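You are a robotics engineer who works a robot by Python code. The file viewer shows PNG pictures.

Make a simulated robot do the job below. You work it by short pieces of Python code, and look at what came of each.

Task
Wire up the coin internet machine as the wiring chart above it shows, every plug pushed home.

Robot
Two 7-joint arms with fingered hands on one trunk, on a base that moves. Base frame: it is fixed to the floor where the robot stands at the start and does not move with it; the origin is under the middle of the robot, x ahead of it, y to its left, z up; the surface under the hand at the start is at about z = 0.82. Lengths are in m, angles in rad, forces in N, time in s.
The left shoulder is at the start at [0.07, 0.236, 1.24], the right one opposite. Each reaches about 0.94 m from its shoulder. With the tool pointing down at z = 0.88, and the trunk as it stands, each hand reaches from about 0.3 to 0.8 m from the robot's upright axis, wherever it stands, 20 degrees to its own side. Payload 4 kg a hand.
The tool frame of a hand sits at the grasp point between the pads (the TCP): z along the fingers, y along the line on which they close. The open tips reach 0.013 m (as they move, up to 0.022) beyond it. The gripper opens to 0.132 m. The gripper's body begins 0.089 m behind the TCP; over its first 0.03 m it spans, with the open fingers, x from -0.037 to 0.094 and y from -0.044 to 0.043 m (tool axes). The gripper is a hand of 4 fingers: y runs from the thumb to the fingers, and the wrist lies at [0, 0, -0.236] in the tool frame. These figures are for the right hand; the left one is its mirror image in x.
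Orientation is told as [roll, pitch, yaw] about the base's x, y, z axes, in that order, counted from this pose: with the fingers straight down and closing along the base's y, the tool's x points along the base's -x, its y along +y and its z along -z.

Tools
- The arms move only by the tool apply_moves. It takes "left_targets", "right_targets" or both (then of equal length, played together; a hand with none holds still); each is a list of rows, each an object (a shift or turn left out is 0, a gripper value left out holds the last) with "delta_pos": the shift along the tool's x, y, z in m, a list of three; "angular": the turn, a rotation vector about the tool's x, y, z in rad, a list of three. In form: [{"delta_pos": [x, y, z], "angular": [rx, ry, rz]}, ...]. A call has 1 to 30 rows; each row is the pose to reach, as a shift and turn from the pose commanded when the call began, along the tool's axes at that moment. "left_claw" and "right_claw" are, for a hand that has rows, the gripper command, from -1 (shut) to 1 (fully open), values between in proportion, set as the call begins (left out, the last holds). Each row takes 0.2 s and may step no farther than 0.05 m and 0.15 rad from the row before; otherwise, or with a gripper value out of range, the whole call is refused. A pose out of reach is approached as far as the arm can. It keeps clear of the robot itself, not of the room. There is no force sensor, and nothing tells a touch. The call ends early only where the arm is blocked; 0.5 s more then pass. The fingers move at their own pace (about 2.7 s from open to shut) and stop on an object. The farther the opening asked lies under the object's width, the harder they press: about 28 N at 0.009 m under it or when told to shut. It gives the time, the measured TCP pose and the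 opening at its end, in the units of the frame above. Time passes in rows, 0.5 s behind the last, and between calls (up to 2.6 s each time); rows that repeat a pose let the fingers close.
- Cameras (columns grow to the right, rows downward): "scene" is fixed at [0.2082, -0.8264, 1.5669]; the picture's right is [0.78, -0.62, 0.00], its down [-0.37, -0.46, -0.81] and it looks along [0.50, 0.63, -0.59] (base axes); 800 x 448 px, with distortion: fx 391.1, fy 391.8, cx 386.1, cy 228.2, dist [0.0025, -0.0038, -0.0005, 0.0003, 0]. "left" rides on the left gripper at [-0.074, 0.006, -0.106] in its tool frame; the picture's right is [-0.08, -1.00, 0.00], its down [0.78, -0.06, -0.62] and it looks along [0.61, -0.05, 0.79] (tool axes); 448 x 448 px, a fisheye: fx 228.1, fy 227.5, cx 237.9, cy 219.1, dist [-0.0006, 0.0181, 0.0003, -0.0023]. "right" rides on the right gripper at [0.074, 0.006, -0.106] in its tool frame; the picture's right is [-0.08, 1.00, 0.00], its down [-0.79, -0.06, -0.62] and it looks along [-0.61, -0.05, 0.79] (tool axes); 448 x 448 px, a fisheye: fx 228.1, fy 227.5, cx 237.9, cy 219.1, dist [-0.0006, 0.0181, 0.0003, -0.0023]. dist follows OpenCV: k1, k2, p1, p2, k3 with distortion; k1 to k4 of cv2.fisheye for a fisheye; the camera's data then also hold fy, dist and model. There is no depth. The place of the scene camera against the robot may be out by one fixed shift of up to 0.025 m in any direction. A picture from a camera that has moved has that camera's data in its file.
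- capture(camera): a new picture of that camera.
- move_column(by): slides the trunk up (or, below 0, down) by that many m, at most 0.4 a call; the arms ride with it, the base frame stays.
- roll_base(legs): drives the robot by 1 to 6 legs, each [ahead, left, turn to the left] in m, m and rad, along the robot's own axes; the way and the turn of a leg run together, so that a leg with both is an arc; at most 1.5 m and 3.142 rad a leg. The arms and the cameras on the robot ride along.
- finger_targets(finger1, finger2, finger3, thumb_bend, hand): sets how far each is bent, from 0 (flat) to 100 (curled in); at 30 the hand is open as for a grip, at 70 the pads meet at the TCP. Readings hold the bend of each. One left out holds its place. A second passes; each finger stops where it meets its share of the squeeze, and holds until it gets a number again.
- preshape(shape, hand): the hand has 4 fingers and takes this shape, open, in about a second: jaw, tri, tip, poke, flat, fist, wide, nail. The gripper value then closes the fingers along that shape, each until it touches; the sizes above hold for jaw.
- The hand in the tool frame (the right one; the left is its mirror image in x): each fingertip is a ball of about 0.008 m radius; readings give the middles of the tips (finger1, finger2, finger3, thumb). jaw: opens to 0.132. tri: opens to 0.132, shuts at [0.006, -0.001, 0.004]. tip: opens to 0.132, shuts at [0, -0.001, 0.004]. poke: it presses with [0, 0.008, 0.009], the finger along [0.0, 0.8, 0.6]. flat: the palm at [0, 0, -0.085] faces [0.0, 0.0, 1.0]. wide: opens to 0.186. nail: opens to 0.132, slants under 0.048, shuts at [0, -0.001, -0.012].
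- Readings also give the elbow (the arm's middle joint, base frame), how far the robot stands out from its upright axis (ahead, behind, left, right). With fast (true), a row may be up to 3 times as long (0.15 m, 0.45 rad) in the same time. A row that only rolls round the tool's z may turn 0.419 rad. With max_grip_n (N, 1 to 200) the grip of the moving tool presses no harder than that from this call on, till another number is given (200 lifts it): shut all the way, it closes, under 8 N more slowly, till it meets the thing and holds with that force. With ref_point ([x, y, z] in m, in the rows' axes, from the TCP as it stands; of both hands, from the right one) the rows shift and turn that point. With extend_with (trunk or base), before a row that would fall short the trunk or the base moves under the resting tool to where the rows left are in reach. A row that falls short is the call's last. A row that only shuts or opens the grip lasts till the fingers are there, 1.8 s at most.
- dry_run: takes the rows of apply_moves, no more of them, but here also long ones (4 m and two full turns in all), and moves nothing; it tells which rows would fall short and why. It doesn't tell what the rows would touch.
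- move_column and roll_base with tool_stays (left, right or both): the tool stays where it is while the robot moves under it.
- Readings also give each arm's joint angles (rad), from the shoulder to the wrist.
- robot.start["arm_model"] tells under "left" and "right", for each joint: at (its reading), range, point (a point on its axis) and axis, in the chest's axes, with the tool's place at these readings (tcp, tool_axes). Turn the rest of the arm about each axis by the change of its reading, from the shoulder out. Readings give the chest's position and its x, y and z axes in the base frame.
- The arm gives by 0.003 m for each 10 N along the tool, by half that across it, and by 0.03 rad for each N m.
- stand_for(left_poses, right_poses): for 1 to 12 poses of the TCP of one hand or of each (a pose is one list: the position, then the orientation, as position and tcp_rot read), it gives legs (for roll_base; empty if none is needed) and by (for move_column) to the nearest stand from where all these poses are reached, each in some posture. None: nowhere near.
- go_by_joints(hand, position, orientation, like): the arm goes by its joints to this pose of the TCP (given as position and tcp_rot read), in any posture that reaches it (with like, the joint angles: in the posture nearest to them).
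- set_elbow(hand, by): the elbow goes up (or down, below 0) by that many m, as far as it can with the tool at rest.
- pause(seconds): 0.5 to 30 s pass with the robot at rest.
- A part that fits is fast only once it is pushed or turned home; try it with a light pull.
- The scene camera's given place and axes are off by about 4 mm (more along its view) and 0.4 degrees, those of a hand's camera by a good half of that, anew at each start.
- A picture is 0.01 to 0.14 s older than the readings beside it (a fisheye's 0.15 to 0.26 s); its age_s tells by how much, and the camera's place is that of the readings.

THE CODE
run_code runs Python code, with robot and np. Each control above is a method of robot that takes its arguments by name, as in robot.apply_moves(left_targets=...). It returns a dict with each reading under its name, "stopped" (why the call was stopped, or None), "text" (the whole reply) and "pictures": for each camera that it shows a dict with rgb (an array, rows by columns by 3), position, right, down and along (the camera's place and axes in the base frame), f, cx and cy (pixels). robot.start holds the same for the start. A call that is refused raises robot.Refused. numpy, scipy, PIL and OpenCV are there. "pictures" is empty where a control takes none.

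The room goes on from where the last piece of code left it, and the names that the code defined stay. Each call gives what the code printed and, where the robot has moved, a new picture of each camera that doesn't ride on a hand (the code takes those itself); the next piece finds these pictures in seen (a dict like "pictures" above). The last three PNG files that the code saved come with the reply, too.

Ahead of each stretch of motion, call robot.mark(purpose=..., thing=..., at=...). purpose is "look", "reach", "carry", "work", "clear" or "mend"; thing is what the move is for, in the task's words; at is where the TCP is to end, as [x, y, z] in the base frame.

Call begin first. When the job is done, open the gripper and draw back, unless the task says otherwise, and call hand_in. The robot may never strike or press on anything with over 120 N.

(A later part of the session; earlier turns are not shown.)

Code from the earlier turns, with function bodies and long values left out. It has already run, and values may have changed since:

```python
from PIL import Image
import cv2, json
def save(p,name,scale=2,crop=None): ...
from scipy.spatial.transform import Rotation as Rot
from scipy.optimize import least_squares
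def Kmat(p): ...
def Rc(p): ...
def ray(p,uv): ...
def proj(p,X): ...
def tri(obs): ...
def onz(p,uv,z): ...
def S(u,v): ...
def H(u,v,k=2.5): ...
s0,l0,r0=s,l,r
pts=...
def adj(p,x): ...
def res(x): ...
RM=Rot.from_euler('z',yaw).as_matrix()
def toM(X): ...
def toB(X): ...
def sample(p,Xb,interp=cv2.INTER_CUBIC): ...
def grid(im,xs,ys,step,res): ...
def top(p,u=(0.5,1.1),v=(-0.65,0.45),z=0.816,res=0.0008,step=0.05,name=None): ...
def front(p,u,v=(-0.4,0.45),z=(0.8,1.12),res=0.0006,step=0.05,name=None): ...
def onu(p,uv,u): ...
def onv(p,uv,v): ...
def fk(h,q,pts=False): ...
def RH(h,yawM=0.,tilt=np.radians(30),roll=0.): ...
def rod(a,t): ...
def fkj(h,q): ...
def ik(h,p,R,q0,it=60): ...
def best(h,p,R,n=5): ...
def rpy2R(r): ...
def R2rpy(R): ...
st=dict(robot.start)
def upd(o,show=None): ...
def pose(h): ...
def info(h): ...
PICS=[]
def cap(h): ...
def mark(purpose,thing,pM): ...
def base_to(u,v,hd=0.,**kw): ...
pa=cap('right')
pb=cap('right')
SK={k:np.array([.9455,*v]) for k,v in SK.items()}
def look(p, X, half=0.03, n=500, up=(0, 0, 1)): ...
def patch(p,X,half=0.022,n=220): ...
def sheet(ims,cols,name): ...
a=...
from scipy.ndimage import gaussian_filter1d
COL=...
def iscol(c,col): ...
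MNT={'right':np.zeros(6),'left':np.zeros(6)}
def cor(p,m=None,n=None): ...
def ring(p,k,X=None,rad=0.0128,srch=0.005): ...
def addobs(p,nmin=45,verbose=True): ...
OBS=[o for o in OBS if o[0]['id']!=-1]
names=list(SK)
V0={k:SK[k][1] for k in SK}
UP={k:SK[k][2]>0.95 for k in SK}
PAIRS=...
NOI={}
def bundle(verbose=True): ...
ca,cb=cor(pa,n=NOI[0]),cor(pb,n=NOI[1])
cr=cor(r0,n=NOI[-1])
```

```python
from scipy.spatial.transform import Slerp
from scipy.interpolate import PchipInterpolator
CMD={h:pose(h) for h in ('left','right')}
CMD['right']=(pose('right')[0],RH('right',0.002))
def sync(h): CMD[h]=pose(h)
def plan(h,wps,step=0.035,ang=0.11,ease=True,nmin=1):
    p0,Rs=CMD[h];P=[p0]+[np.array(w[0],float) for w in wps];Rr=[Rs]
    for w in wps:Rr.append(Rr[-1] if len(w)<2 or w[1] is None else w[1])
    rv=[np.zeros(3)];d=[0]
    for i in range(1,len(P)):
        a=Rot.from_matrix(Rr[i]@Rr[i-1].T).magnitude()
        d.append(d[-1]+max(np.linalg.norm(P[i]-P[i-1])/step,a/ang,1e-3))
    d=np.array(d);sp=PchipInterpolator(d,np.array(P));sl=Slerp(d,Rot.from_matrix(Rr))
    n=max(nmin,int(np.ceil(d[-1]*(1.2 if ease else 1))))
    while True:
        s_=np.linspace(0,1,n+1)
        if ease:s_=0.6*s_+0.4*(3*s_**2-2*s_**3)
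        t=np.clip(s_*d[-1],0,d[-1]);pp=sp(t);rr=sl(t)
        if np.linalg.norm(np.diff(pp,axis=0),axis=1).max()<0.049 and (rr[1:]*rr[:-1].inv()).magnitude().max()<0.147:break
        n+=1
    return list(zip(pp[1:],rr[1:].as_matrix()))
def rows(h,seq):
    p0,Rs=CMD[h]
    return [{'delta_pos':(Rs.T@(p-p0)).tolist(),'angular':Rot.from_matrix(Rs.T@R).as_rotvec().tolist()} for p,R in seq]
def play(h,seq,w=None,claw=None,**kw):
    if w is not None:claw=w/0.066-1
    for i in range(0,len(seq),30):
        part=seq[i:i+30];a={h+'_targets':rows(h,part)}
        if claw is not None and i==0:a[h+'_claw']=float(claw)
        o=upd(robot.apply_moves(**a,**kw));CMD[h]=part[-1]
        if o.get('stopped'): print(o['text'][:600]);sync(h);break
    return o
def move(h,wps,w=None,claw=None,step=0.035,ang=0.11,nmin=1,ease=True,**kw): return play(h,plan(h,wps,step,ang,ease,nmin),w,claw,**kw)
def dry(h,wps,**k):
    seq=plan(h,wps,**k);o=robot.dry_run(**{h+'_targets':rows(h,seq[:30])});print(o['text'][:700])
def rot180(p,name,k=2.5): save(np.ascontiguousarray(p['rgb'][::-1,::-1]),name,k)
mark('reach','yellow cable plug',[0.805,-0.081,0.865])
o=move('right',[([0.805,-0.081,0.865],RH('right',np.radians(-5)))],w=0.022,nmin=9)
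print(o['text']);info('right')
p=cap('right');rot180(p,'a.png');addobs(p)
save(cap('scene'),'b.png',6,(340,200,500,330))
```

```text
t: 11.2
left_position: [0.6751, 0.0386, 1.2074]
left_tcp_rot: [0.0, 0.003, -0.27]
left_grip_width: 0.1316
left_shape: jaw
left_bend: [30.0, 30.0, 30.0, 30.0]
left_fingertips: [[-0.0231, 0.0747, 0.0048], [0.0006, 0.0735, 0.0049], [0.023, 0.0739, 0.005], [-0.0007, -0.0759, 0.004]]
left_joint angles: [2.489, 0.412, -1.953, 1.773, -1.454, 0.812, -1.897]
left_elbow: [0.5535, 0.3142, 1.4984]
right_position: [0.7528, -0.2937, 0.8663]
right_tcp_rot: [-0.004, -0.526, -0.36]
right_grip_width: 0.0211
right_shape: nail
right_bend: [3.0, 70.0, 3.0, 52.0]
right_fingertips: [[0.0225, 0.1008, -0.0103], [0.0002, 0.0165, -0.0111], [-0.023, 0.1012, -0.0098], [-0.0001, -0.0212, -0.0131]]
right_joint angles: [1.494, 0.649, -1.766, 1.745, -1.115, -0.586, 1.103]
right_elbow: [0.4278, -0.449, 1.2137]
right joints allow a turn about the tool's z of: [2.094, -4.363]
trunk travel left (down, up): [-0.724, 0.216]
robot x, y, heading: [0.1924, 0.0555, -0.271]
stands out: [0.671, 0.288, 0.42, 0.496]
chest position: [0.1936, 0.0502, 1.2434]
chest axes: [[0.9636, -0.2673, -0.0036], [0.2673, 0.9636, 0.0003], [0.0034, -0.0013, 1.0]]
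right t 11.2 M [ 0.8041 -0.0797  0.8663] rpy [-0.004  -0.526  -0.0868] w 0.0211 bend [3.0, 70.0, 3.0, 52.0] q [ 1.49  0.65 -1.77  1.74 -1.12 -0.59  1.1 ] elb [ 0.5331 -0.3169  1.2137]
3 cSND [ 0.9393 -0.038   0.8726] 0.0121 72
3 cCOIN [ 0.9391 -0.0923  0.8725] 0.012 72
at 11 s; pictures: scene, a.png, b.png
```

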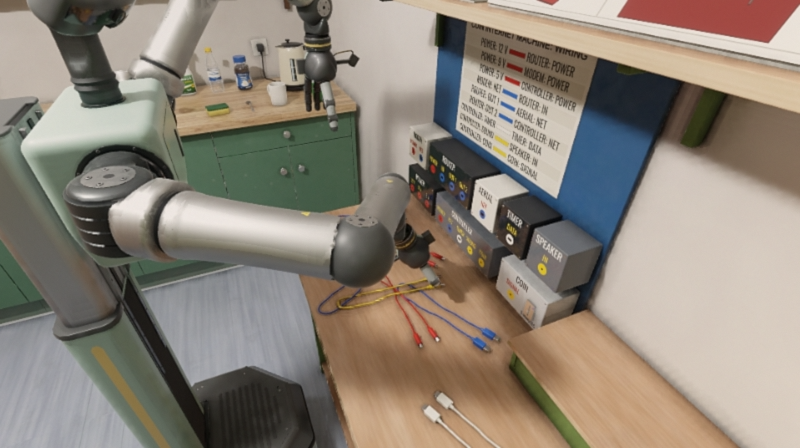

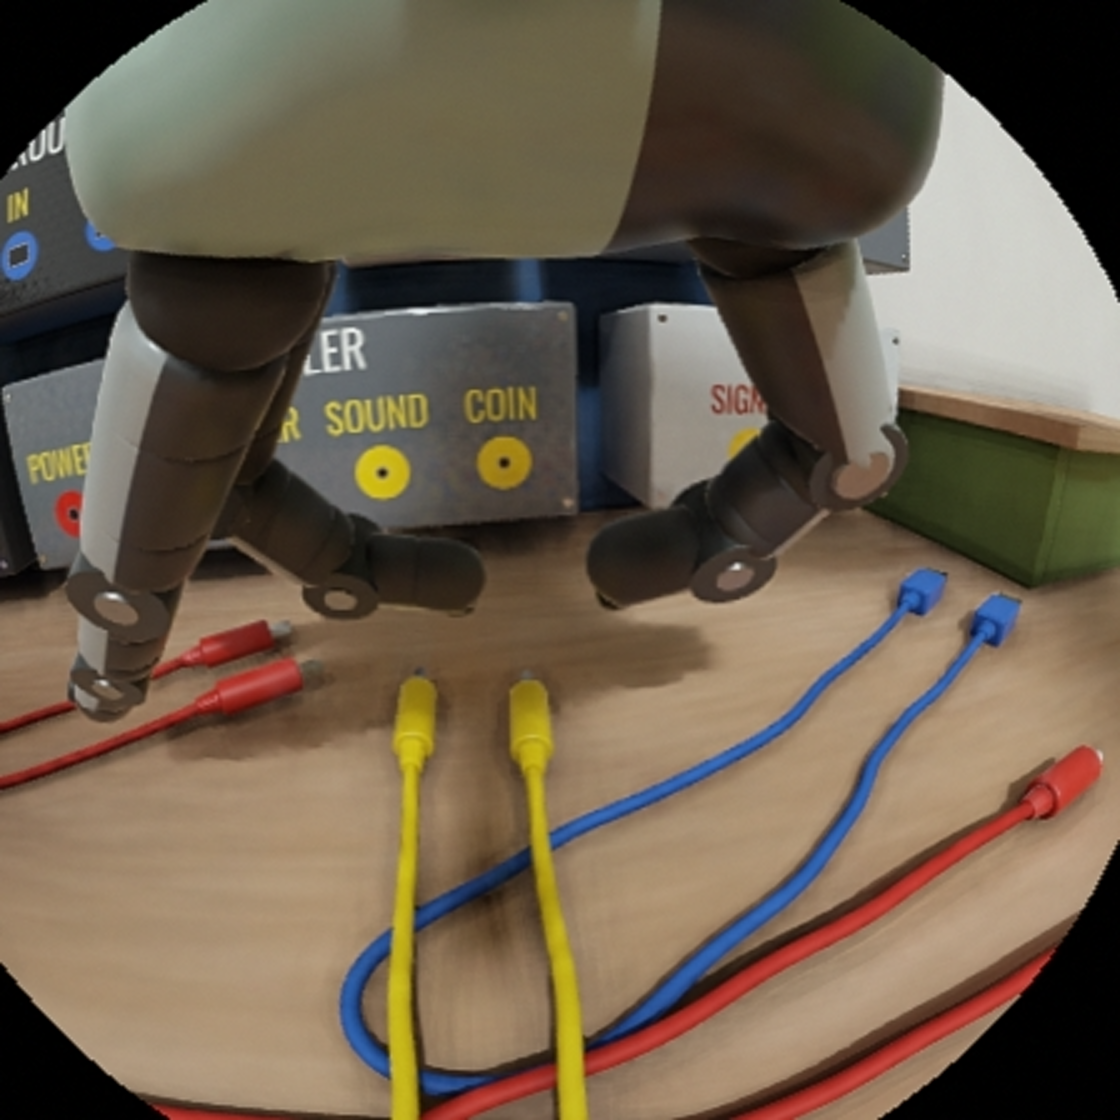

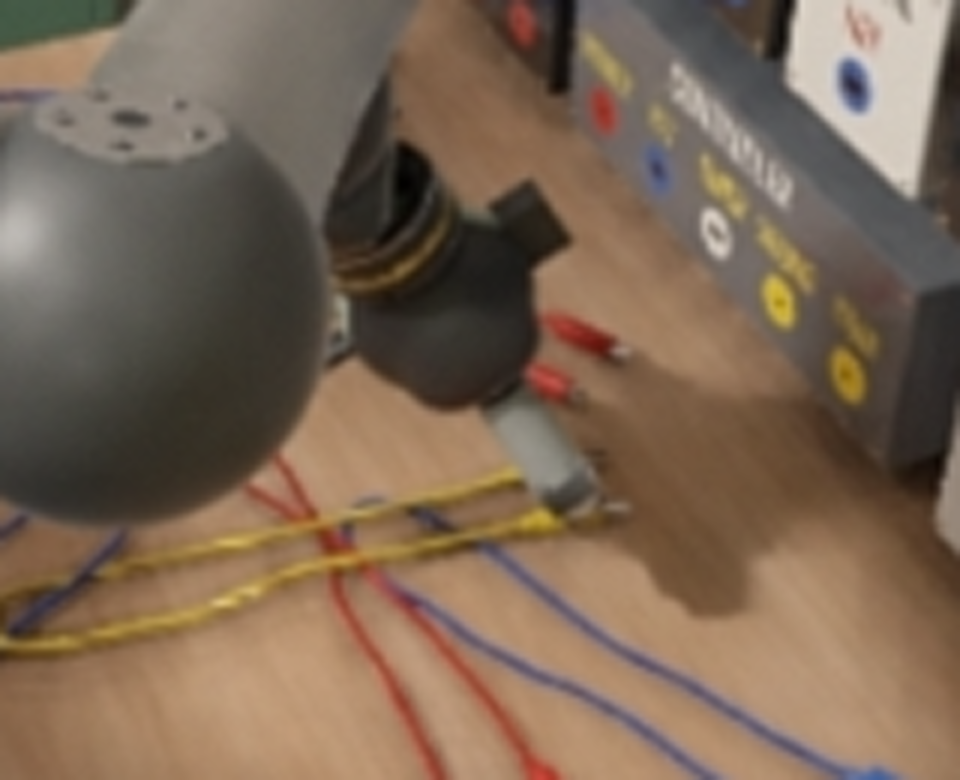

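```python
p3=p;bundle()
from scipy.spatial import ConvexHull
def cyl(x0,x1,r,n=40):
    a=np.linspace(0,2*np.pi,n,endpoint=False);return np.array([[x,r*np.cos(t),r*np.sin(t)] for x in (x0,x1) for t in a])
def box(x0,x1,w,h): return np.array([[x,y,z] for x in (x0,x1) for y in (-w/2,w/2) for z in (-h/2,h/2)])
DIM={'y':dict(L=0.030,W=0.010,H=0.010,Lm=0.009,Wm=0.0035,Hm=0.0035,round=True),
     'r':dict(L=0.028,W=0.012,H=0.012,Lm=0.009,Wm=0.0055,Hm=0.0055,round=True),
     'b':dict(L=0.026,W=0.015,H=0.011,Lm=0.010,Wm=0.0115,Hm=0.007,round=False),
     'w':dict(L=0.028,W=0.019,H=0.010,Lm=0.009,Wm=0.014,Hm=0.0045,round=False)}
def shapes(d):
    if d['round']:return cyl(-d['L'],0,d['W']/2),cyl(0,d['Lm'],d['Wm']/2)
    return box(-d['L'],0,d['W'],d['H']),box(0,d['Lm'],d['Wm'],d['Hm'])
def PR(x): return Rot.from_euler('xyz',x[3:6]).as_matrix()   # roll,pitch,yaw in M
def C(p): return cor(p,n=NOI.get(p['id']))
def overlay(q,x,d,half=40,k=7,draw=True,extra=()):
    c=proj(q,toB(x[:3]+PR(x)@[-d['L']/3,0,0]));x0,y0=int(c[0])-half,int(c[1])-half
    Mx=np.array([[k,0,-x0*k+(k-1)/2],[0,k,-y0*k+(k-1)/2]],float)
    im=cv2.warpAffine(q['rgb'],Mx,(2*half*k,2*half*k),flags=cv2.INTER_CUBIC)
    im=(255*(im/255.)**0.75).astype(np.uint8)
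    def T(X): return proj(q,toB(X))*k+Mx[:,2]
    def poly(uv,col,cl=True):cv2.polylines(im,[np.round(uv*16).astype(np.int32)],cl,col,1,cv2.LINE_AA,4)
    if draw:
        for V,col in zip(shapes(d),[(255,0,255),(0,255,255)]):
            uv=T(V@PR(x).T+x[:3]);n=len(V)//2
            poly(uv[ConvexHull(uv).vertices],col)
            e=uv[:n] if col[0] else uv[n:];poly(e[ConvexHull(e).vertices],col)
    for X in extra:poly(T(X),(0,255,0))
    return np.ascontiguousarray(im[::-1,::-1])
def cmap(rgb,col):
    c=rgb.astype(np.float32)+8;R_,G,B=c[...,0],c[...,1],c[...,2]
    if col=='y':return (G-B)/100
    if col=='r':return (R_-G)/100
    if col=='b':return (B-R_)/100
    return B/120
def edges(q,x,d,col,srch,thr=0.10):
    V=shapes(d)[0];uv=proj(q,toB(V@PR(x).T+x[:3]));hv=ConvexHull(uv).vertices;m=cmap(q['rgb'],col)
    A=uv[hv];B_=np.roll(A,-1,0);Ln=np.linalg.norm(B_-A,axis=1);cum=np.r_[0,np.cumsum(Ln)]
    ss=np.arange(0.3,cum[-1],1.0);i=np.searchsorted(cum,ss)-1;f=(ss-cum[i])/Ln[i]
    Pm=V[hv][i]*(1-f[:,None])+np.roll(V[hv],-1,0)[i]*f[:,None]
    P2=proj(q,toB(Pm@PR(x).T+x[:3]));t=(B_-A)[i]/Ln[i][:,None];N=np.c_[t[:,1],-t[:,0]]
    N*=np.sign(((P2-uv.mean(0))*N).sum(1))[:,None]
    rs=np.arange(-srch-1,srch+1.01,0.1);U=(P2[:,None]+N[:,None]*rs[None,:,None]).astype(np.float32)
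    pr=cv2.remap(m,U[...,0],U[...,1],cv2.INTER_CUBIC);g=-gaussian_filter1d(pr,6,axis=1,order=1)*10;g[:,:10]=-9;g[:,-10:]=-9
    j=g.argmax(1);gm=g.max(1);ok=(gm>thr)&(j>10)&(j<len(rs)-11)
    return Pm[ok],(P2+N*rs[j][:,None])[ok],N[ok]
def fitplug(qs,x,col,sig,d=None,dims=(),x_prior=None,srch=(5,3,2,1.5),thr=0.07):
    d=dict(DIM[col] if d is None else d);x=np.array(x,float);xp=x.copy() if x_prior is None else np.array(x_prior,float);sig=np.array(sig,float)
    for s_ in srch:
        E=[edges(q,x,d,col,s_,thr) for q in qs]
        def f(z):
            sc_=np.ones(3)
            for j,nm in enumerate(dims):
                if nm=='L':sc_[0]=z[6+j]/d['L']
                if nm=='W':sc_[1]=z[6+j]/d['W'];sc_[2]=sc_[1] if d['round'] else sc_[2]
                if nm=='H':sc_[2]=z[6+j]/d['H']
            r=[((proj(q,toB((e[0]*sc_)@PR(z).T+z[:3]))-e[1])*e[2]).sum(1)/0.7 for q,e in zip(qs,E) if len(e[0])]
            r=np.concatenate(r) if r else np.zeros(0);r=np.sign(r)*np.sqrt(np.log1p(r*r))
            return np.r_[r,(z[:6]-xp)/sig,[(z[6+j]-d[nm])/0.003 for j,nm in enumerate(dims)]]
        so=least_squares(f,np.r_[x,[d[n] for n in dims]],x_scale=np.r_[[.001]*3,[.03]*3,[.001]*len(dims)]);x=so.x[:6]
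        for j,nm in enumerate(dims):
            d[nm]=float(so.x[6+j])
            if nm=='W' and d['round']:d['H']=d['W']
    sd=np.sqrt(np.diag(np.linalg.inv(so.jac.T@so.jac)))
    print('fit',x,'sd',sd[:6],'n',[len(e[0]) for e in E],{n:round(d[n],4) for n in dims})
    return x,d
qs=[C(pb),C(p3)]
xa,da=fitplug(qs,[0.8235,-0.082,0.827,0,0,-0.09],'y',[.01,.01,.01,1e-4,.05,.2],dims=('L','W'))
xb,db=fitplug(qs,[0.831,-0.050,0.827,0,0,-0.03],'y',[.01,.01,.01,1e-4,.05,.2],dims=('L','W'))
sheet([overlay(q,x_,d_,half=32,k=7) for x_,d_ in((xa,da),(xb,db)) for q in [C(pa)]+qs],3,'a.png')
```

```text
mount [-0.      0.0003  0.0005 -0.0001  0.0011  0.0025  0.     -0.      0.      0.      0.     -0.    ] 
face [0.9403 0.0035 0.873  1.0076 0.0547] sd [0.0018 0.0038 0.0018 0.0016 0.0003] rms 0.4032351661796101
{'mPOW': 0.3303, 'mNET': 0.2757, 'rPOW': 0.193, 'rIN': 0.1383, 'OUT1': 0.0836, 'OUT2': 0.029, 'aer': -0.0655, 'timer': -0.1749, 'spk': -0.2822, '12V': 0.3254, '9V': 0.2707, '5V': 0.216, 'cPOW': 0.1254, 'cNET': 0.0707, 'cTIM': 0.0161, 'cSND': -0.0387, 'cCOIN': -0.0933, 'coin': -0.2181}
fit [ 0.8255 -0.0835  0.8275  0.      0.005  -0.1283] sd [0.0009 0.0002 0.0008 0.0001 0.036  0.0064] n [69, 88] {'L': 0.0269, 'W': 0.0102}
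fit [ 0.8315 -0.0517  0.8288 -0.      0.0452 -0.0416] sd [0.0011 0.0002 0.0008 0.0001 0.0366 0.0096] n [68, 86] {'L': 0.028, 'W': 0.0098}
at 11 s; pictures: a.png
```

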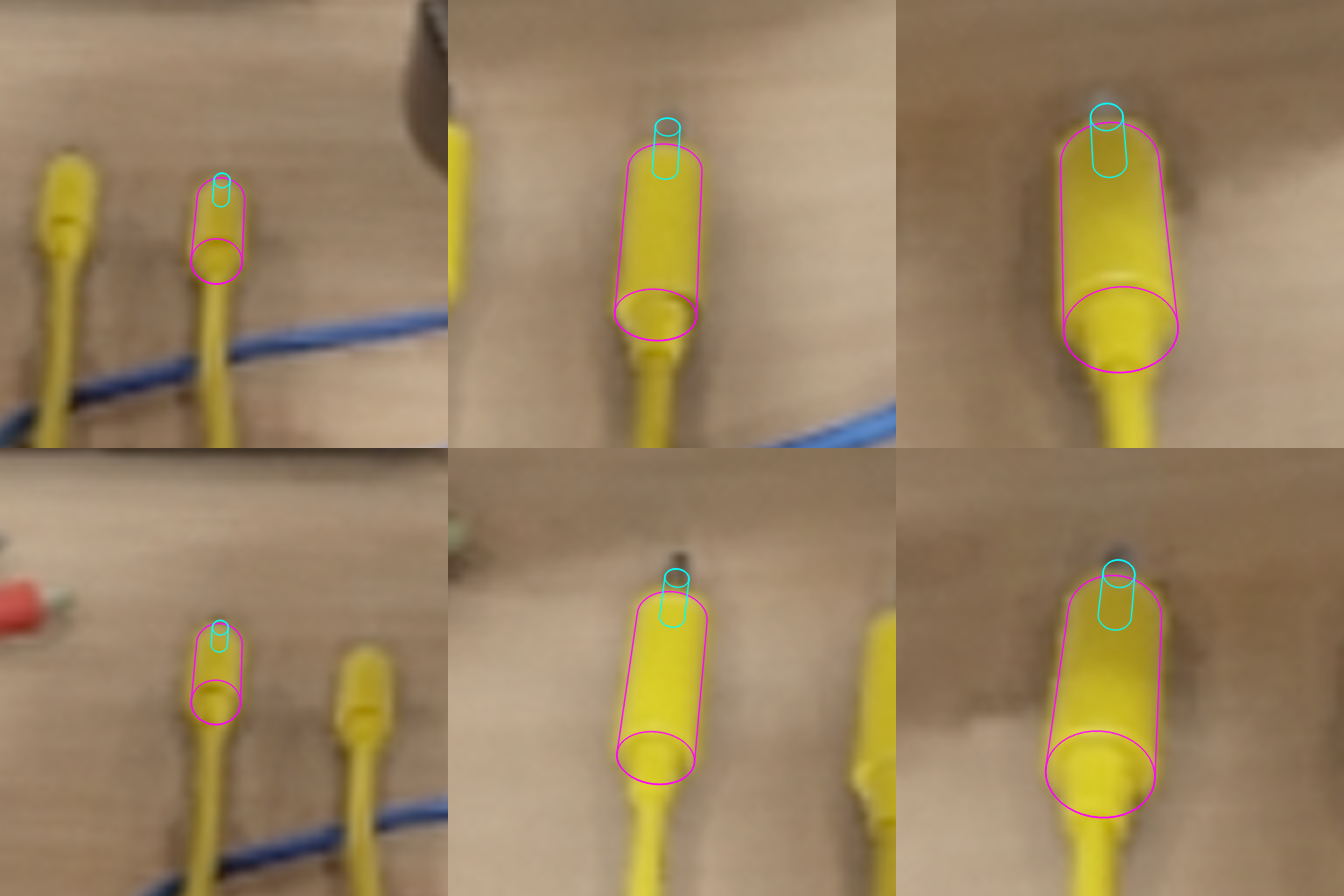

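```python
DIM['y'].update(L=0.027,Lm=0.012)
PINCH=np.array([0,-0.001,0.0045]);ZT=0.823
def tcp_for(pin,R): return np.array(pin)-R@PINCH
def grasp_pose(h,x,back,tilt=30,dz=0.0077,roll=0):
    R=RH(h,x[5],np.radians(tilt),np.radians(roll));c=x[:3]+PR(x)@[-back,0,0];c[2]=ZT+dz
    return tcp_for(c,R),R
g,Rg=grasp_pose('right',xa,0.021);print(g)
mark('reach','yellow cable plug',g)
upd(robot.preshape(shape='tip',hand='right'))
o=move('right',[(g+[0,0,0.014],Rg)],w=0.018,nmin=10);info('right');print(st['right_fingertips'],CMD['right'][0])
p4=cap('right');rot180(p4,'a.png');addobs(p4)
x4,_=fitplug([C(pb),C(p3),C(p4)],xa,'y',[.01,.01,.01,1e-4,.02,.2])
```

```text
[ 0.8026 -0.0796  0.8346]
right t 14.6 M [ 0.8019 -0.0787  0.8485] rpy [-0.004  -0.521  -0.1238] w 0.0208 bend [4.0, 71.0, 4.0, 62.0] q [ 1.46  0.63 -1.77  1.72 -1.11 -0.61  1.14] elb [ 0.5372 -0.3144  1.2067]
[[0.0235, 0.1003, -0.0119], [0.0002, 0.0089, 0.0023], [-0.0235, 0.0991, -0.0108], [0.0003, -0.0212, 0.0027]] [ 0.8026 -0.0796  0.8486]
4 cSND [ 0.9402 -0.0385  0.8735] 0.0121 72
4 cCOIN [ 0.94   -0.0932  0.8734] 0.012 72
fit [ 0.8248 -0.0833  0.8282  0.      0.0187 -0.1269] sd [0.0005 0.0001 0.0003 0.0001 0.01   0.0048] n [69, 87, 85] {}
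at 15 s; pictures: scene, a.png
```

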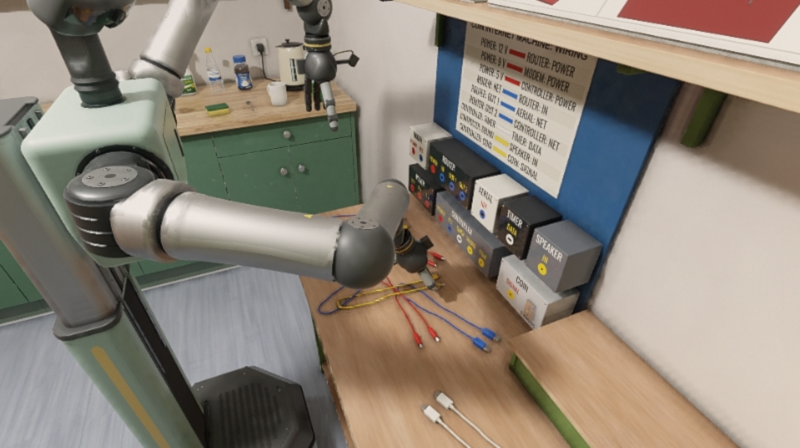

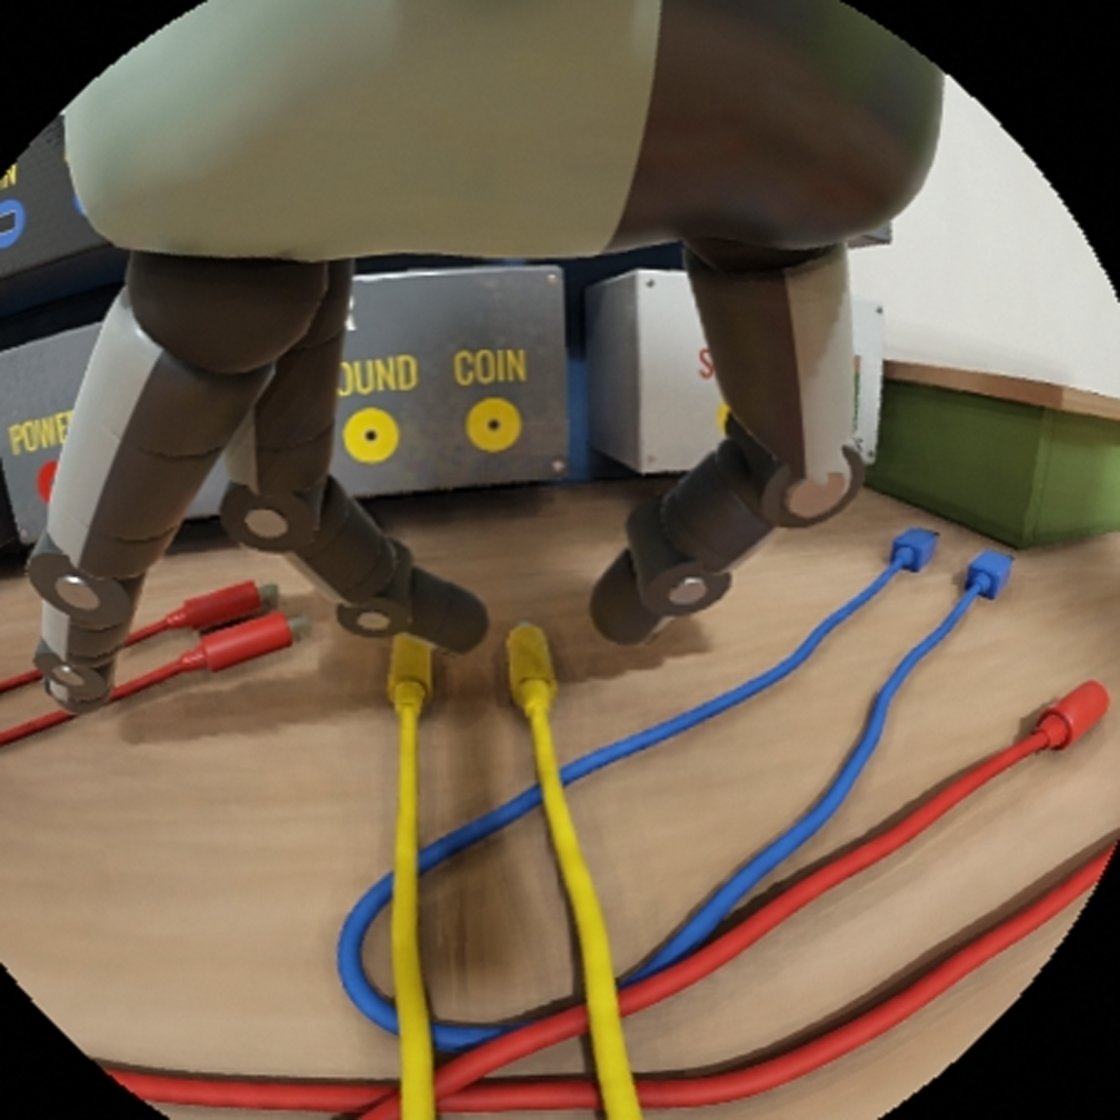

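```python
o=robot.capture(camera='right');print(o['taken'] if 'taken' in o else '')
p5=cap('right');print(p5['age_s'],p5['position']-p4['position'])
def drawtips(p,name,k=2.5):
    q=C(p);im=cv2.resize(p['rgb'],None,fx=k,fy=k,interpolation=cv2.INTER_CUBIC)
    for t in p['tips']:
        X=toB(p['tcp']+p['R']@t);uv=proj(q,X)*k+(k-1)/2;r=0.008/np.linalg.norm(X-q['position'])*228*k
        cv2.circle(im,tuple(int(a) for a in uv),int(r),(0,255,0),1)
    Image.fromarray(im[::-1,::-1]).save(name)
drawtips(p5,'a.png')
```

```text
0.167 [0. 0. 0.]
at 15 s; pictures: a.png
```

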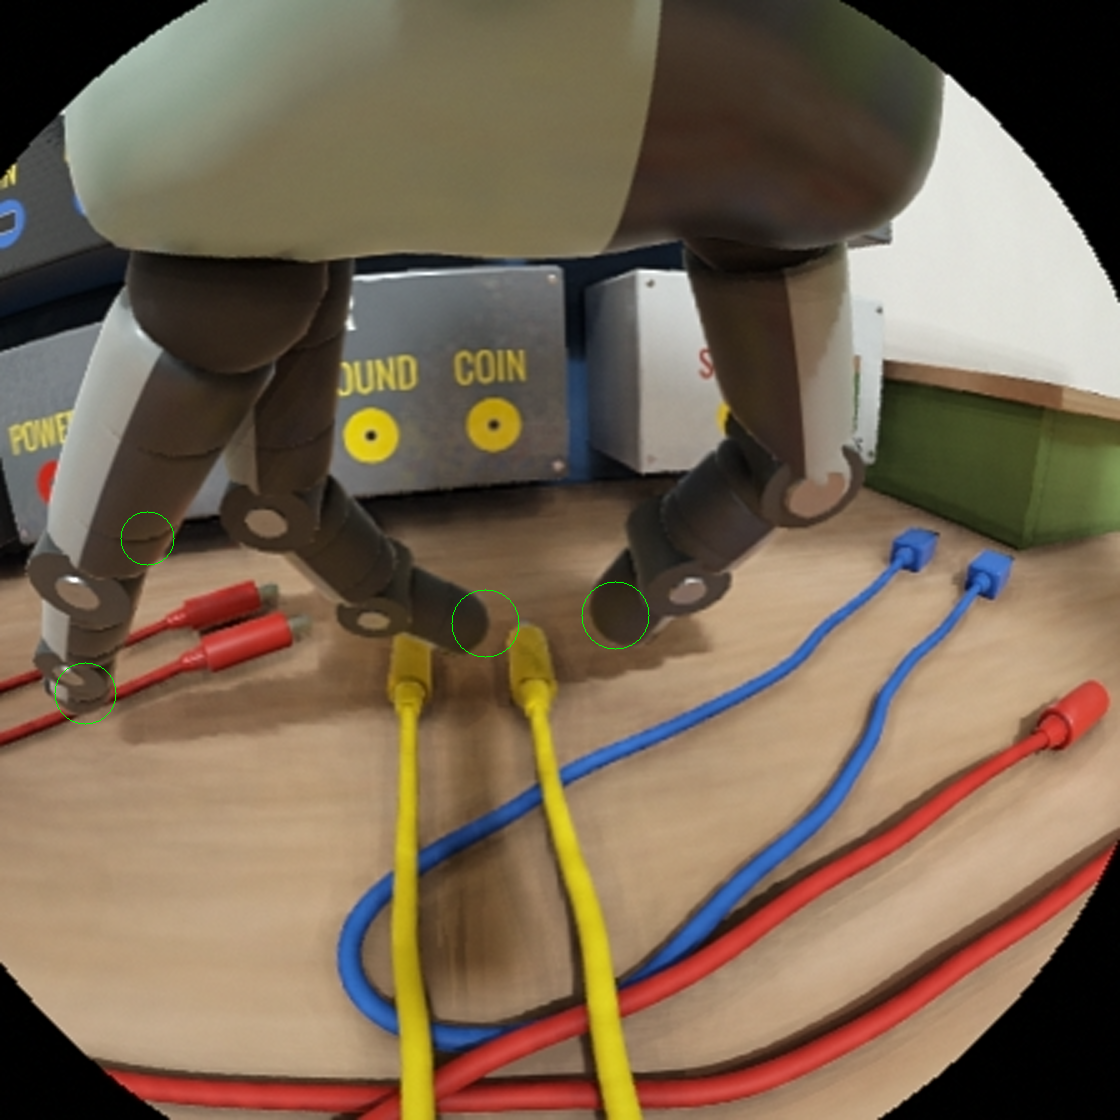

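```python
xb,_=fitplug([C(pb),C(p3)],xb,'y',[.01,.01,.01,1e-4,.01,.2],x_prior=np.r_[xb[:3],0,0,xb[5]])
g,Rg=grasp_pose('right',xb,0.021);print(g)
mark('reach','yellow cable plug',g)
mid=(CMD['right'][0]+g)/2;mid[2]=g[2]+0.019
o=move('right',[(mid,None),(g+[0,0.001,0.012],Rg)],nmin=4);info('right');print(st['right_fingertips'],CMD['right'][0])
p=cap('right');drawtips(p,'a.png');addobs(p)
```

```text
fit [ 0.8321 -0.0517  0.8284  0.      0.0032 -0.0502] sd [0.0007 0.0001 0.0005 0.0001 0.0089 0.0064] n [66, 84] {}
[ 0.8089 -0.0495  0.8346]
right t 15.8 M [ 0.8067 -0.0481  0.8474] rpy [ 0.001  -0.53   -0.0538] w 0.0181 bend [1.0, 65.0, 1.0, 65.0] q [ 1.46  0.57 -1.78  1.69 -1.06 -0.61  1.07] elb [ 0.5467 -0.2962  1.2074]
[[0.0232, 0.1031, -0.0136], [0.0002, 0.0166, 0.0049], [-0.0234, 0.1033, -0.0131], [-0.0002, -0.0179, 0.0032]] [ 0.8089 -0.0485  0.8466]
6 cSND [ 0.9402 -0.0363  0.8719] 0.012 72
6 cCOIN [ 0.94   -0.0905  0.872 ] 0.0119 72
at 16 s; pictures: scene, a.png
```

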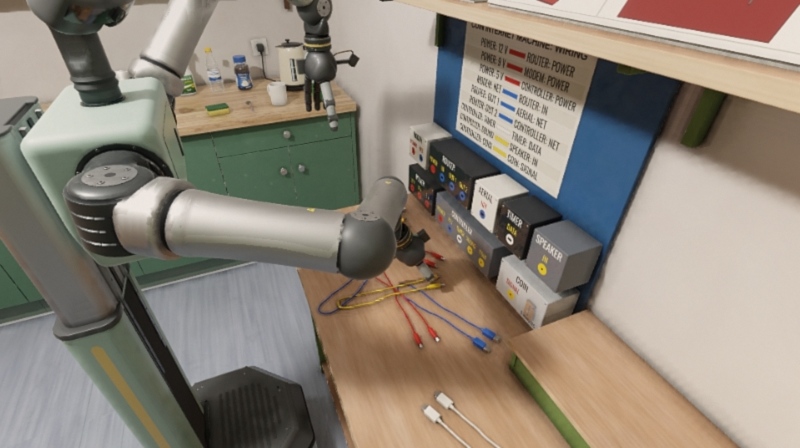

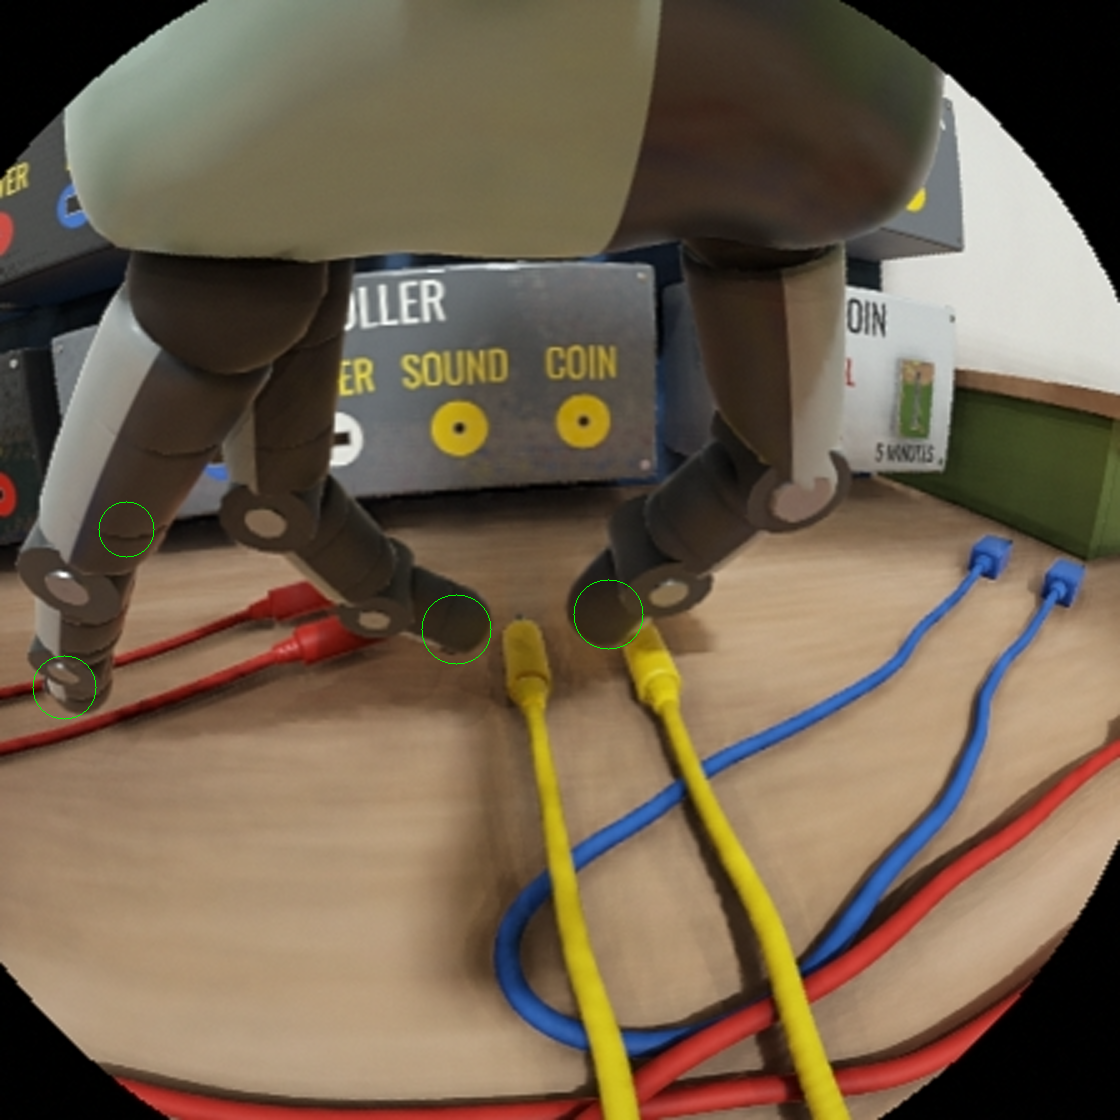

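```python
o=move('right',[(g+[0,0.0005,0],Rg)],nmin=3);info('right')
p6=cap('right')
o=play('right',[CMD['right']],claw=-1,max_grip_n=15);info('right');print(st['right_fingertips'])
p7=cap('right')
mark('carry','yellow cable plug',g+[0,0,0.04])
o=move('right',[(g+[-0.003,-0.003,0.04],Rg)],step=0.012);info('right');print(st['right_fingertips'])
p8=cap('right')
sheet([cv2.resize(q['rgb'][::-1,::-1][170:330,130:300],None,fx=3.5,fy=3.5,interpolation=cv2.INTER_CUBIC) for q in (p6,p7,p8)],3,'a.png');drawtips(p8,'b.png')
```

```text
right t 16.9 M [ 0.8083 -0.0483  0.8375] rpy [-0.     -0.53   -0.0558] w 0.0181 bend [1.0, 65.0, 1.0, 65.0] q [ 1.44  0.57 -1.79  1.67 -1.03 -0.62  1.05] elb [ 0.5433 -0.293   1.197 ]
right t 18.2 M [ 0.809  -0.0479  0.8375] rpy [ 0.002  -0.53   -0.0558] w 0.0042 bend [6.0, 70.0, 6.0, 69.0] q [ 1.44  0.57 -1.79  1.67 -1.03 -0.62  1.05] elb [ 0.5433 -0.293   1.197 ]
[[0.0234, 0.0977, -0.0087], [0.0004, 0.0084, 0.0044], [-0.0225, 0.0988, -0.0093], [0.0002, -0.01, 0.0029]]
right t 20.0 M [ 0.8059 -0.0522  0.8767] rpy [-0.     -0.53   -0.0558] w 0.0001 bend [16.0, 72.0, 16.0, 71.0] q [ 1.51  0.6  -1.76  1.74 -1.13 -0.58  1.12] elb [ 0.5435 -0.3019  1.2194]
[[0.0232, 0.0888, -0.0019], [0.0003, 0.0046, 0.0035], [-0.0229, 0.0875, -0.0019], [0.0004, -0.006, 0.0015]]
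at 20 s; pictures: scene, a.png, b.png
```

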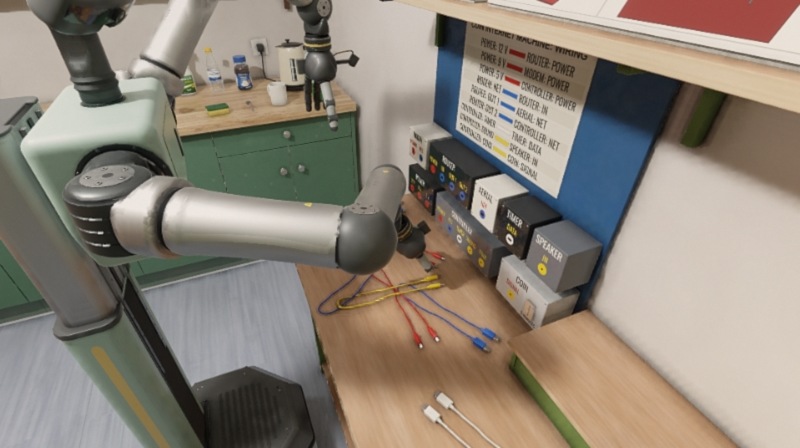

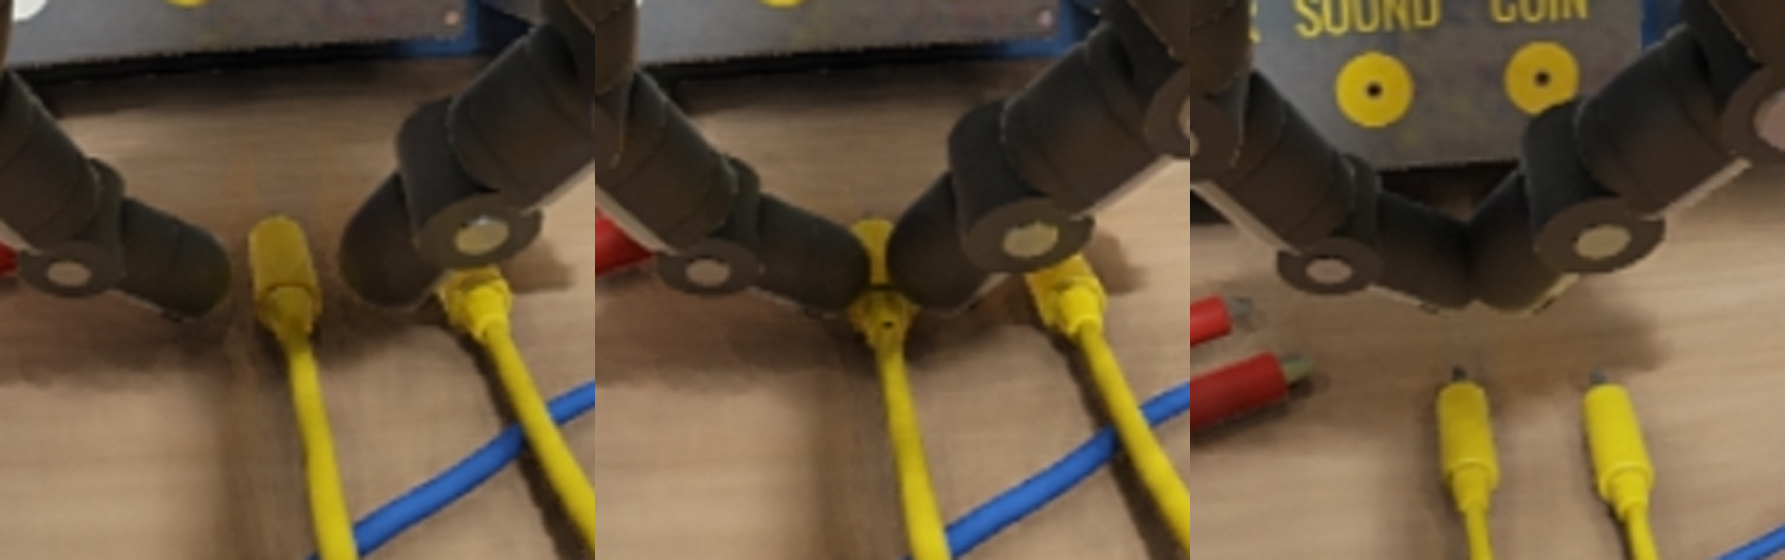

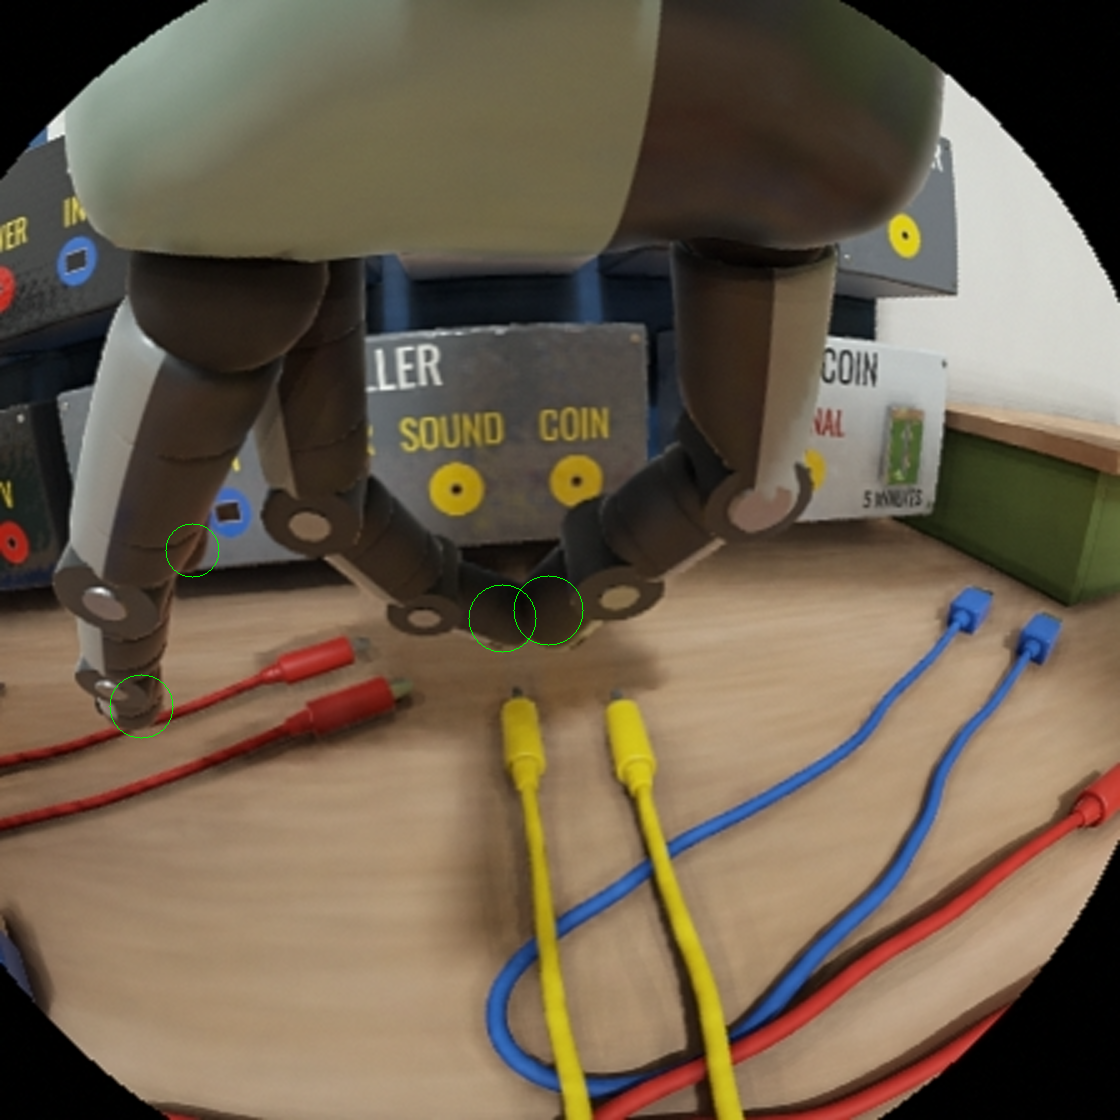

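```python
import inspect
def bundle(verbose=True,last=40):
    ids=sorted({o[0]['id'] for o in OBS});pp={o[0]['id']:o[0] for o in OBS}
    ob={i:([o[1] for o in OBS if o[0]['id']==i],np.array([o[2] for o in OBS if o[0]['id']==i])) for i in ids}
    def sk(x): return {k:np.array([x[12]+x[13]*x[17+j],x[17+j],x[15] if UP[k] else x[14]]) for j,k in enumerate(names)}
    def f(x):
        K=sk(x);r=[x[0:3]/0.0015,x[3:6]/0.004,x[6:9]/0.0015,x[9:12]/0.004,[(K[k][1]-V0[k])/0.005 for k in names],[(K[a][1]-K[b][1]-x[16])/0.0002 for a,b in PAIRS]]
        for j,i in enumerate(ids):
            n=x[35+6*j:41+6*j];p=pp[i];q=cor(p,x[0:6] if p['h']=='right' else x[6:12],n)
            r+=[((proj(q,toB(np.array([K[k] for k in ob[i][0]])))-ob[i][1])/(0.2 if i>=0 else 0.4)).ravel(),n[:3]/0.0008,n[3:]/0.003]
        return np.concatenate(r)
    x0=np.r_[MNT['right'],MNT['left'],SK['cTIM'][0],0,SK['cTIM'][2],SK['aer'][2],0.055,[SK[k][1] for k in names],np.concatenate([NOI.get(i,np.zeros(6)) for i in ids])]
    so=least_squares(f,x0,loss='soft_l1',x_scale=0.001,max_nfev=25);x=so.x
    SK.update(sk(x));MNT['right']=x[:6];MNT['left']=x[6:12]
    for j,i in enumerate(ids):NOI[i]=x[35+6*j:41+6*j]
    if verbose:
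        sd=np.sqrt(np.diag(np.linalg.inv(so.jac.T@so.jac)))
        print('mount',x[:12],'\nface',x[12:17],'sd',sd[12:17],'rms',so.fun.std());print({k:float(round(SK[k][1],4)) for k in names})
addobs(p6);addobs(p8);bundle()
for i in NOI:print(i,NOI[i])
x_,d_=fitplug([C(pb),C(p3),C(PICS[6]),C(p6)],xb,'y',[.01,.01,.01,1e-4,.01,.2],dims=('L','W'))
print('plug in tool at grasp',p6['R'].T@(x_[:3]+PR(x_)@[-.021,0,0]-p6['tcp']-toM(NOI[p6['id']][:3])))
x8,d_=fitplug([C(p8)],xb,'y',[.01,.01,.01,1e-4,.01,.2],d=d_)
for q in (pb,p3,p4,PICS[6],p6,p7,p8): print(q['tcp'],q['R'].T@(toM(q['position'])-q['tcp']))
```

```text
7 cSND [ 0.9402 -0.0377  0.8727] 0.0121 72
7 cCOIN [ 0.94   -0.0924  0.8728] 0.012 72
9 rIN [0.9408 0.1372 1.0072] 0.012 58
9 spk [ 0.9393 -0.2811  1.0074] 0.0122 71
9 cNET [0.9406 0.0703 0.8734] 0.0119 47
9 cSND [ 0.9402 -0.0387  0.8735] 0.0121 70
9 cCOIN [ 0.94   -0.0931  0.8735] 0.012 62
mount [-0.0006  0.0001  0.0002 -0.0009  0.0007  0.0027 -0.     -0.     -0.     -0.      0.      0.    ] 
face [0.9417 0.0037 0.8727 1.0077 0.0549] sd [0.0017 0.0037 0.0017 0.0015 0.0002] rms 0.37176390291185785
{'mPOW': 0.3304, 'mNET': 0.2756, 'rPOW': 0.1935, 'rIN': 0.1386, 'OUT1': 0.0837, 'OUT2': 0.0288, 'aer': -0.0659, 'timer': -0.1755, 'spk': -0.2833, '12V': 0.3262, '9V': 0.2713, '5V': 0.2164, 'cPOW': 0.1258, 'cNET': 0.0709, 'cTIM': 0.016, 'cSND': -0.0389, 'cCOIN': -0.0938, 'coin': -0.2188}
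-1 [ 0.      0.      0.0002  0.0009 -0.0006  0.0009]
0 [-0.0004  0.0005  0.0001 -0.0007  0.0003  0.0021]
1 [ 0.0017 -0.0002 -0.0007  0.0022  0.0007 -0.0008]
3 [-0.0001 -0.0001  0.0004 -0.0007 -0.0012 -0.0002]
4 [ 0.0001  0.0001 -0.0003  0.0002  0.001   0.0004]
6 [-0.0005 -0.0007  0.0005 -0.0005 -0.0015 -0.0045]
7 [ 0.0001 -0.0003  0.      0.0004 -0.0002 -0.0007]
9 [-0.0002  0.0003 -0.0002  0.0003  0.0003  0.0008]
fit [ 0.8359 -0.0515  0.8257 -0.      0.0043 -0.0461] sd [0.0004 0.0001 0.0002 0.0001 0.0087 0.004 ] n [67, 83, 84, 81] {'L': 0.0274, 'W': 0.0104}
plug in tool at grasp [ 0.0003 -0.0017  0.0135]
fit [ 0.8386 -0.0533  0.8235  0.      0.0039 -0.0392] sd [0.0013 0.0002 0.001  0.0001 0.0095 0.008 ] n [77] {}
[ 0.7803 -0.0794  0.929 ] [ 0.073   0.0053 -0.1069]
[ 0.8041 -0.0797  0.8663] [ 0.0724  0.0056 -0.1051]
[ 0.8019 -0.0787  0.8485] [ 0.0719  0.0054 -0.1076]
[ 0.8067 -0.0481  0.8474] [ 0.07    0.0067 -0.1042]
[ 0.8083 -0.0483  0.8375] [ 0.0732  0.0053 -0.1048]
[ 0.809  -0.0479  0.8375] [ 0.0749  0.0037 -0.1057]
[ 0.8059 -0.0522  0.8767] [ 0.0726  0.0049 -0.1057]
at 20 s; pictures: none, as the robot has not moved
```

```python
ZT=0.8205;DIM['y'].update(L=0.0274,W=0.0102,H=0.0102)
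CT={'right':np.array([0.074,0.006,-0.106]),'left':np.array([-0.074,0.006,-0.106])}
CR={'right':Rot.from_matrix([q['R'].T@RM.T@Rc(q) for q in PICS if q['h']=='right']).mean().as_matrix()};print(CR['right'].T)
CR['left']=np.diag([-1.,1,1])@CR['right']@np.diag([-1.,1,1])
def locate(p,add=True,verbose=False):
    h=p['h']
    # prior: mean of camera reading and TCP reading
    Rt=RM@p['R']@CR[h];pt=toB(p['tcp']+p['R']@CT[h])
    n0=0.5*np.r_[pt-p['position'],Rot.from_matrix(Rt@Rc(p).T).as_rotvec()]
    q=cor(p,n=n0);ob=[]
    for k in SK:
        if k in DONE:continue
        o=ring(q,k,rad=0.012)
        if o and o['n']>=40:ob.append((k,o['uv'],o['n'],o['r'],o['X']))
    def f(n):
        r=[(n[:3]-n0[:3])/0.0007,(n[3:]-n0[3:])/0.0025]
        if ob:r.append(((proj(cor(p,n=n),toB(np.array([SK[o[0]] for o in ob])))-np.array([o[1] for o in ob]))/0.2).ravel())
        return np.concatenate(r)
    so=least_squares(f,n0,loss='soft_l1',x_scale=0.001);NOI[p['id']]=so.x
    if add:
        for o in ob:
            if o[2]>=50:OBS.append((p,o[0],o[1]))
    if verbose:print('rings',[(o[0],o[2],round(o[3],4)) for o in ob],'n',so.x-n0)
    return C(p)
def toolpose(p):
    q=cor(p,m=np.zeros(6),n=NOI.get(p['id']));h=p['h'];R=RM.T@Rc(q)@CR[h].T
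    return toM(q['position'])-R@CT[h],R
DONE=set()
def shot(h,add=True,verbose=False):
    p=cap(h);locate(p,add,verbose);return p
for q in (p6,p7,p8):locate(q,False,True);print(toolpose(q)[0])
print(CMD['right'][0])
off=toolpose(p8)[0]-CMD['right'][0];print('off',off)
xb=x_
g,Rg=grasp_pose('right',xb,0.020,dz=0.0075);print(g)
mark('mend','yellow cable plug',g)
o=move('right',[(g-off+[0,0.001,0.02],Rg)],w=0.016,nmin=4)
o=move('right',[(g-off+[0,0.001,0],Rg)],step=0.008);info('right');print(st['right_fingertips'])
p=shot('right');print(toolpose(p)[0],CMD['right'][0]+off)
x_,d_=fitplug([C(p)],xb,'y',[.001,.002,.0005,1e-4,.01,.2])
tp,tR=toolpose(p);print('plug in tool',tR.T@(x_[:3]+PR(x_)@[-.020,0,0]-tp))
def zoom(q,k=4):return cv2.resize(q['rgb'][::-1,::-1][170:330,130:300] if q['h']=='right' else q['rgb'][::-1,::-1][170:330,130:300],None,fx=k,fy=k,interpolation=cv2.INTER_CUBIC)
sheet([zoom(p6),zoom(p)],2,'a.png')
```

```text
[[-0.0769  0.997   0.0004]
 [-0.7856 -0.0604 -0.6157]
 [-0.6139 -0.0477  0.7879]]
rings [('cSND', 72, np.float64(0.0122)), ('cCOIN', 72, np.float64(0.0121))] n [ 0.0002 -0.0003 -0.0002  0.0005  0.0005 -0.0005]
[ 0.8091 -0.0488  0.8368]
rings [('cSND', 72, np.float64(0.0122)), ('cCOIN', 72, np.float64(0.0122))] n [ 0.0003  0.     -0.0002  0.      0.0006  0.0006]
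[ 0.809  -0.0489  0.8369]
rings [('rIN', 57, np.float64(0.0121)), ('spk', 71, np.float64(0.0123)), ('5V', 49, np.float64(0.012)), ('cNET', 47, np.float64(0.012)), ('cSND', 70, np.float64(0.0122)), ('cCOIN', 61, np.float64(0.0121))] n [ 0.     -0.0005  0.0001  0.0011  0.0005  0.0014]
[ 0.8067 -0.053   0.8769]
[ 0.8059 -0.0525  0.8746]
off [ 0.0007 -0.0005  0.0023]
[ 0.8137 -0.0495  0.8319]
right t 22.4 M [ 0.8129 -0.0473  0.8354] rpy [-0.002  -0.535  -0.0448] w 0.0179 bend [2.0, 65.0, 2.0, 64.0] q [ 1.44  0.56 -1.79  1.65 -1.02 -0.61  1.03] elb [ 0.5435 -0.2908  1.1985]
[[0.023, 0.1026, -0.0126], [0.0004, 0.0164, 0.0049], [-0.0226, 0.1031, -0.0121], [0.0006, -0.0181, 0.0029]]
[ 0.8131 -0.0487  0.8354] [ 0.8137 -0.0485  0.8319]
fit [ 0.8346 -0.0531  0.8259 -0.      0.0037 -0.0415] sd [0.0007 0.0001 0.0003 0.0001 0.0082 0.0072] n [80] {}
plug in tool [ 0.0033 -0.0034  0.009 ]
at 22 s; pictures: scene, a.png
```

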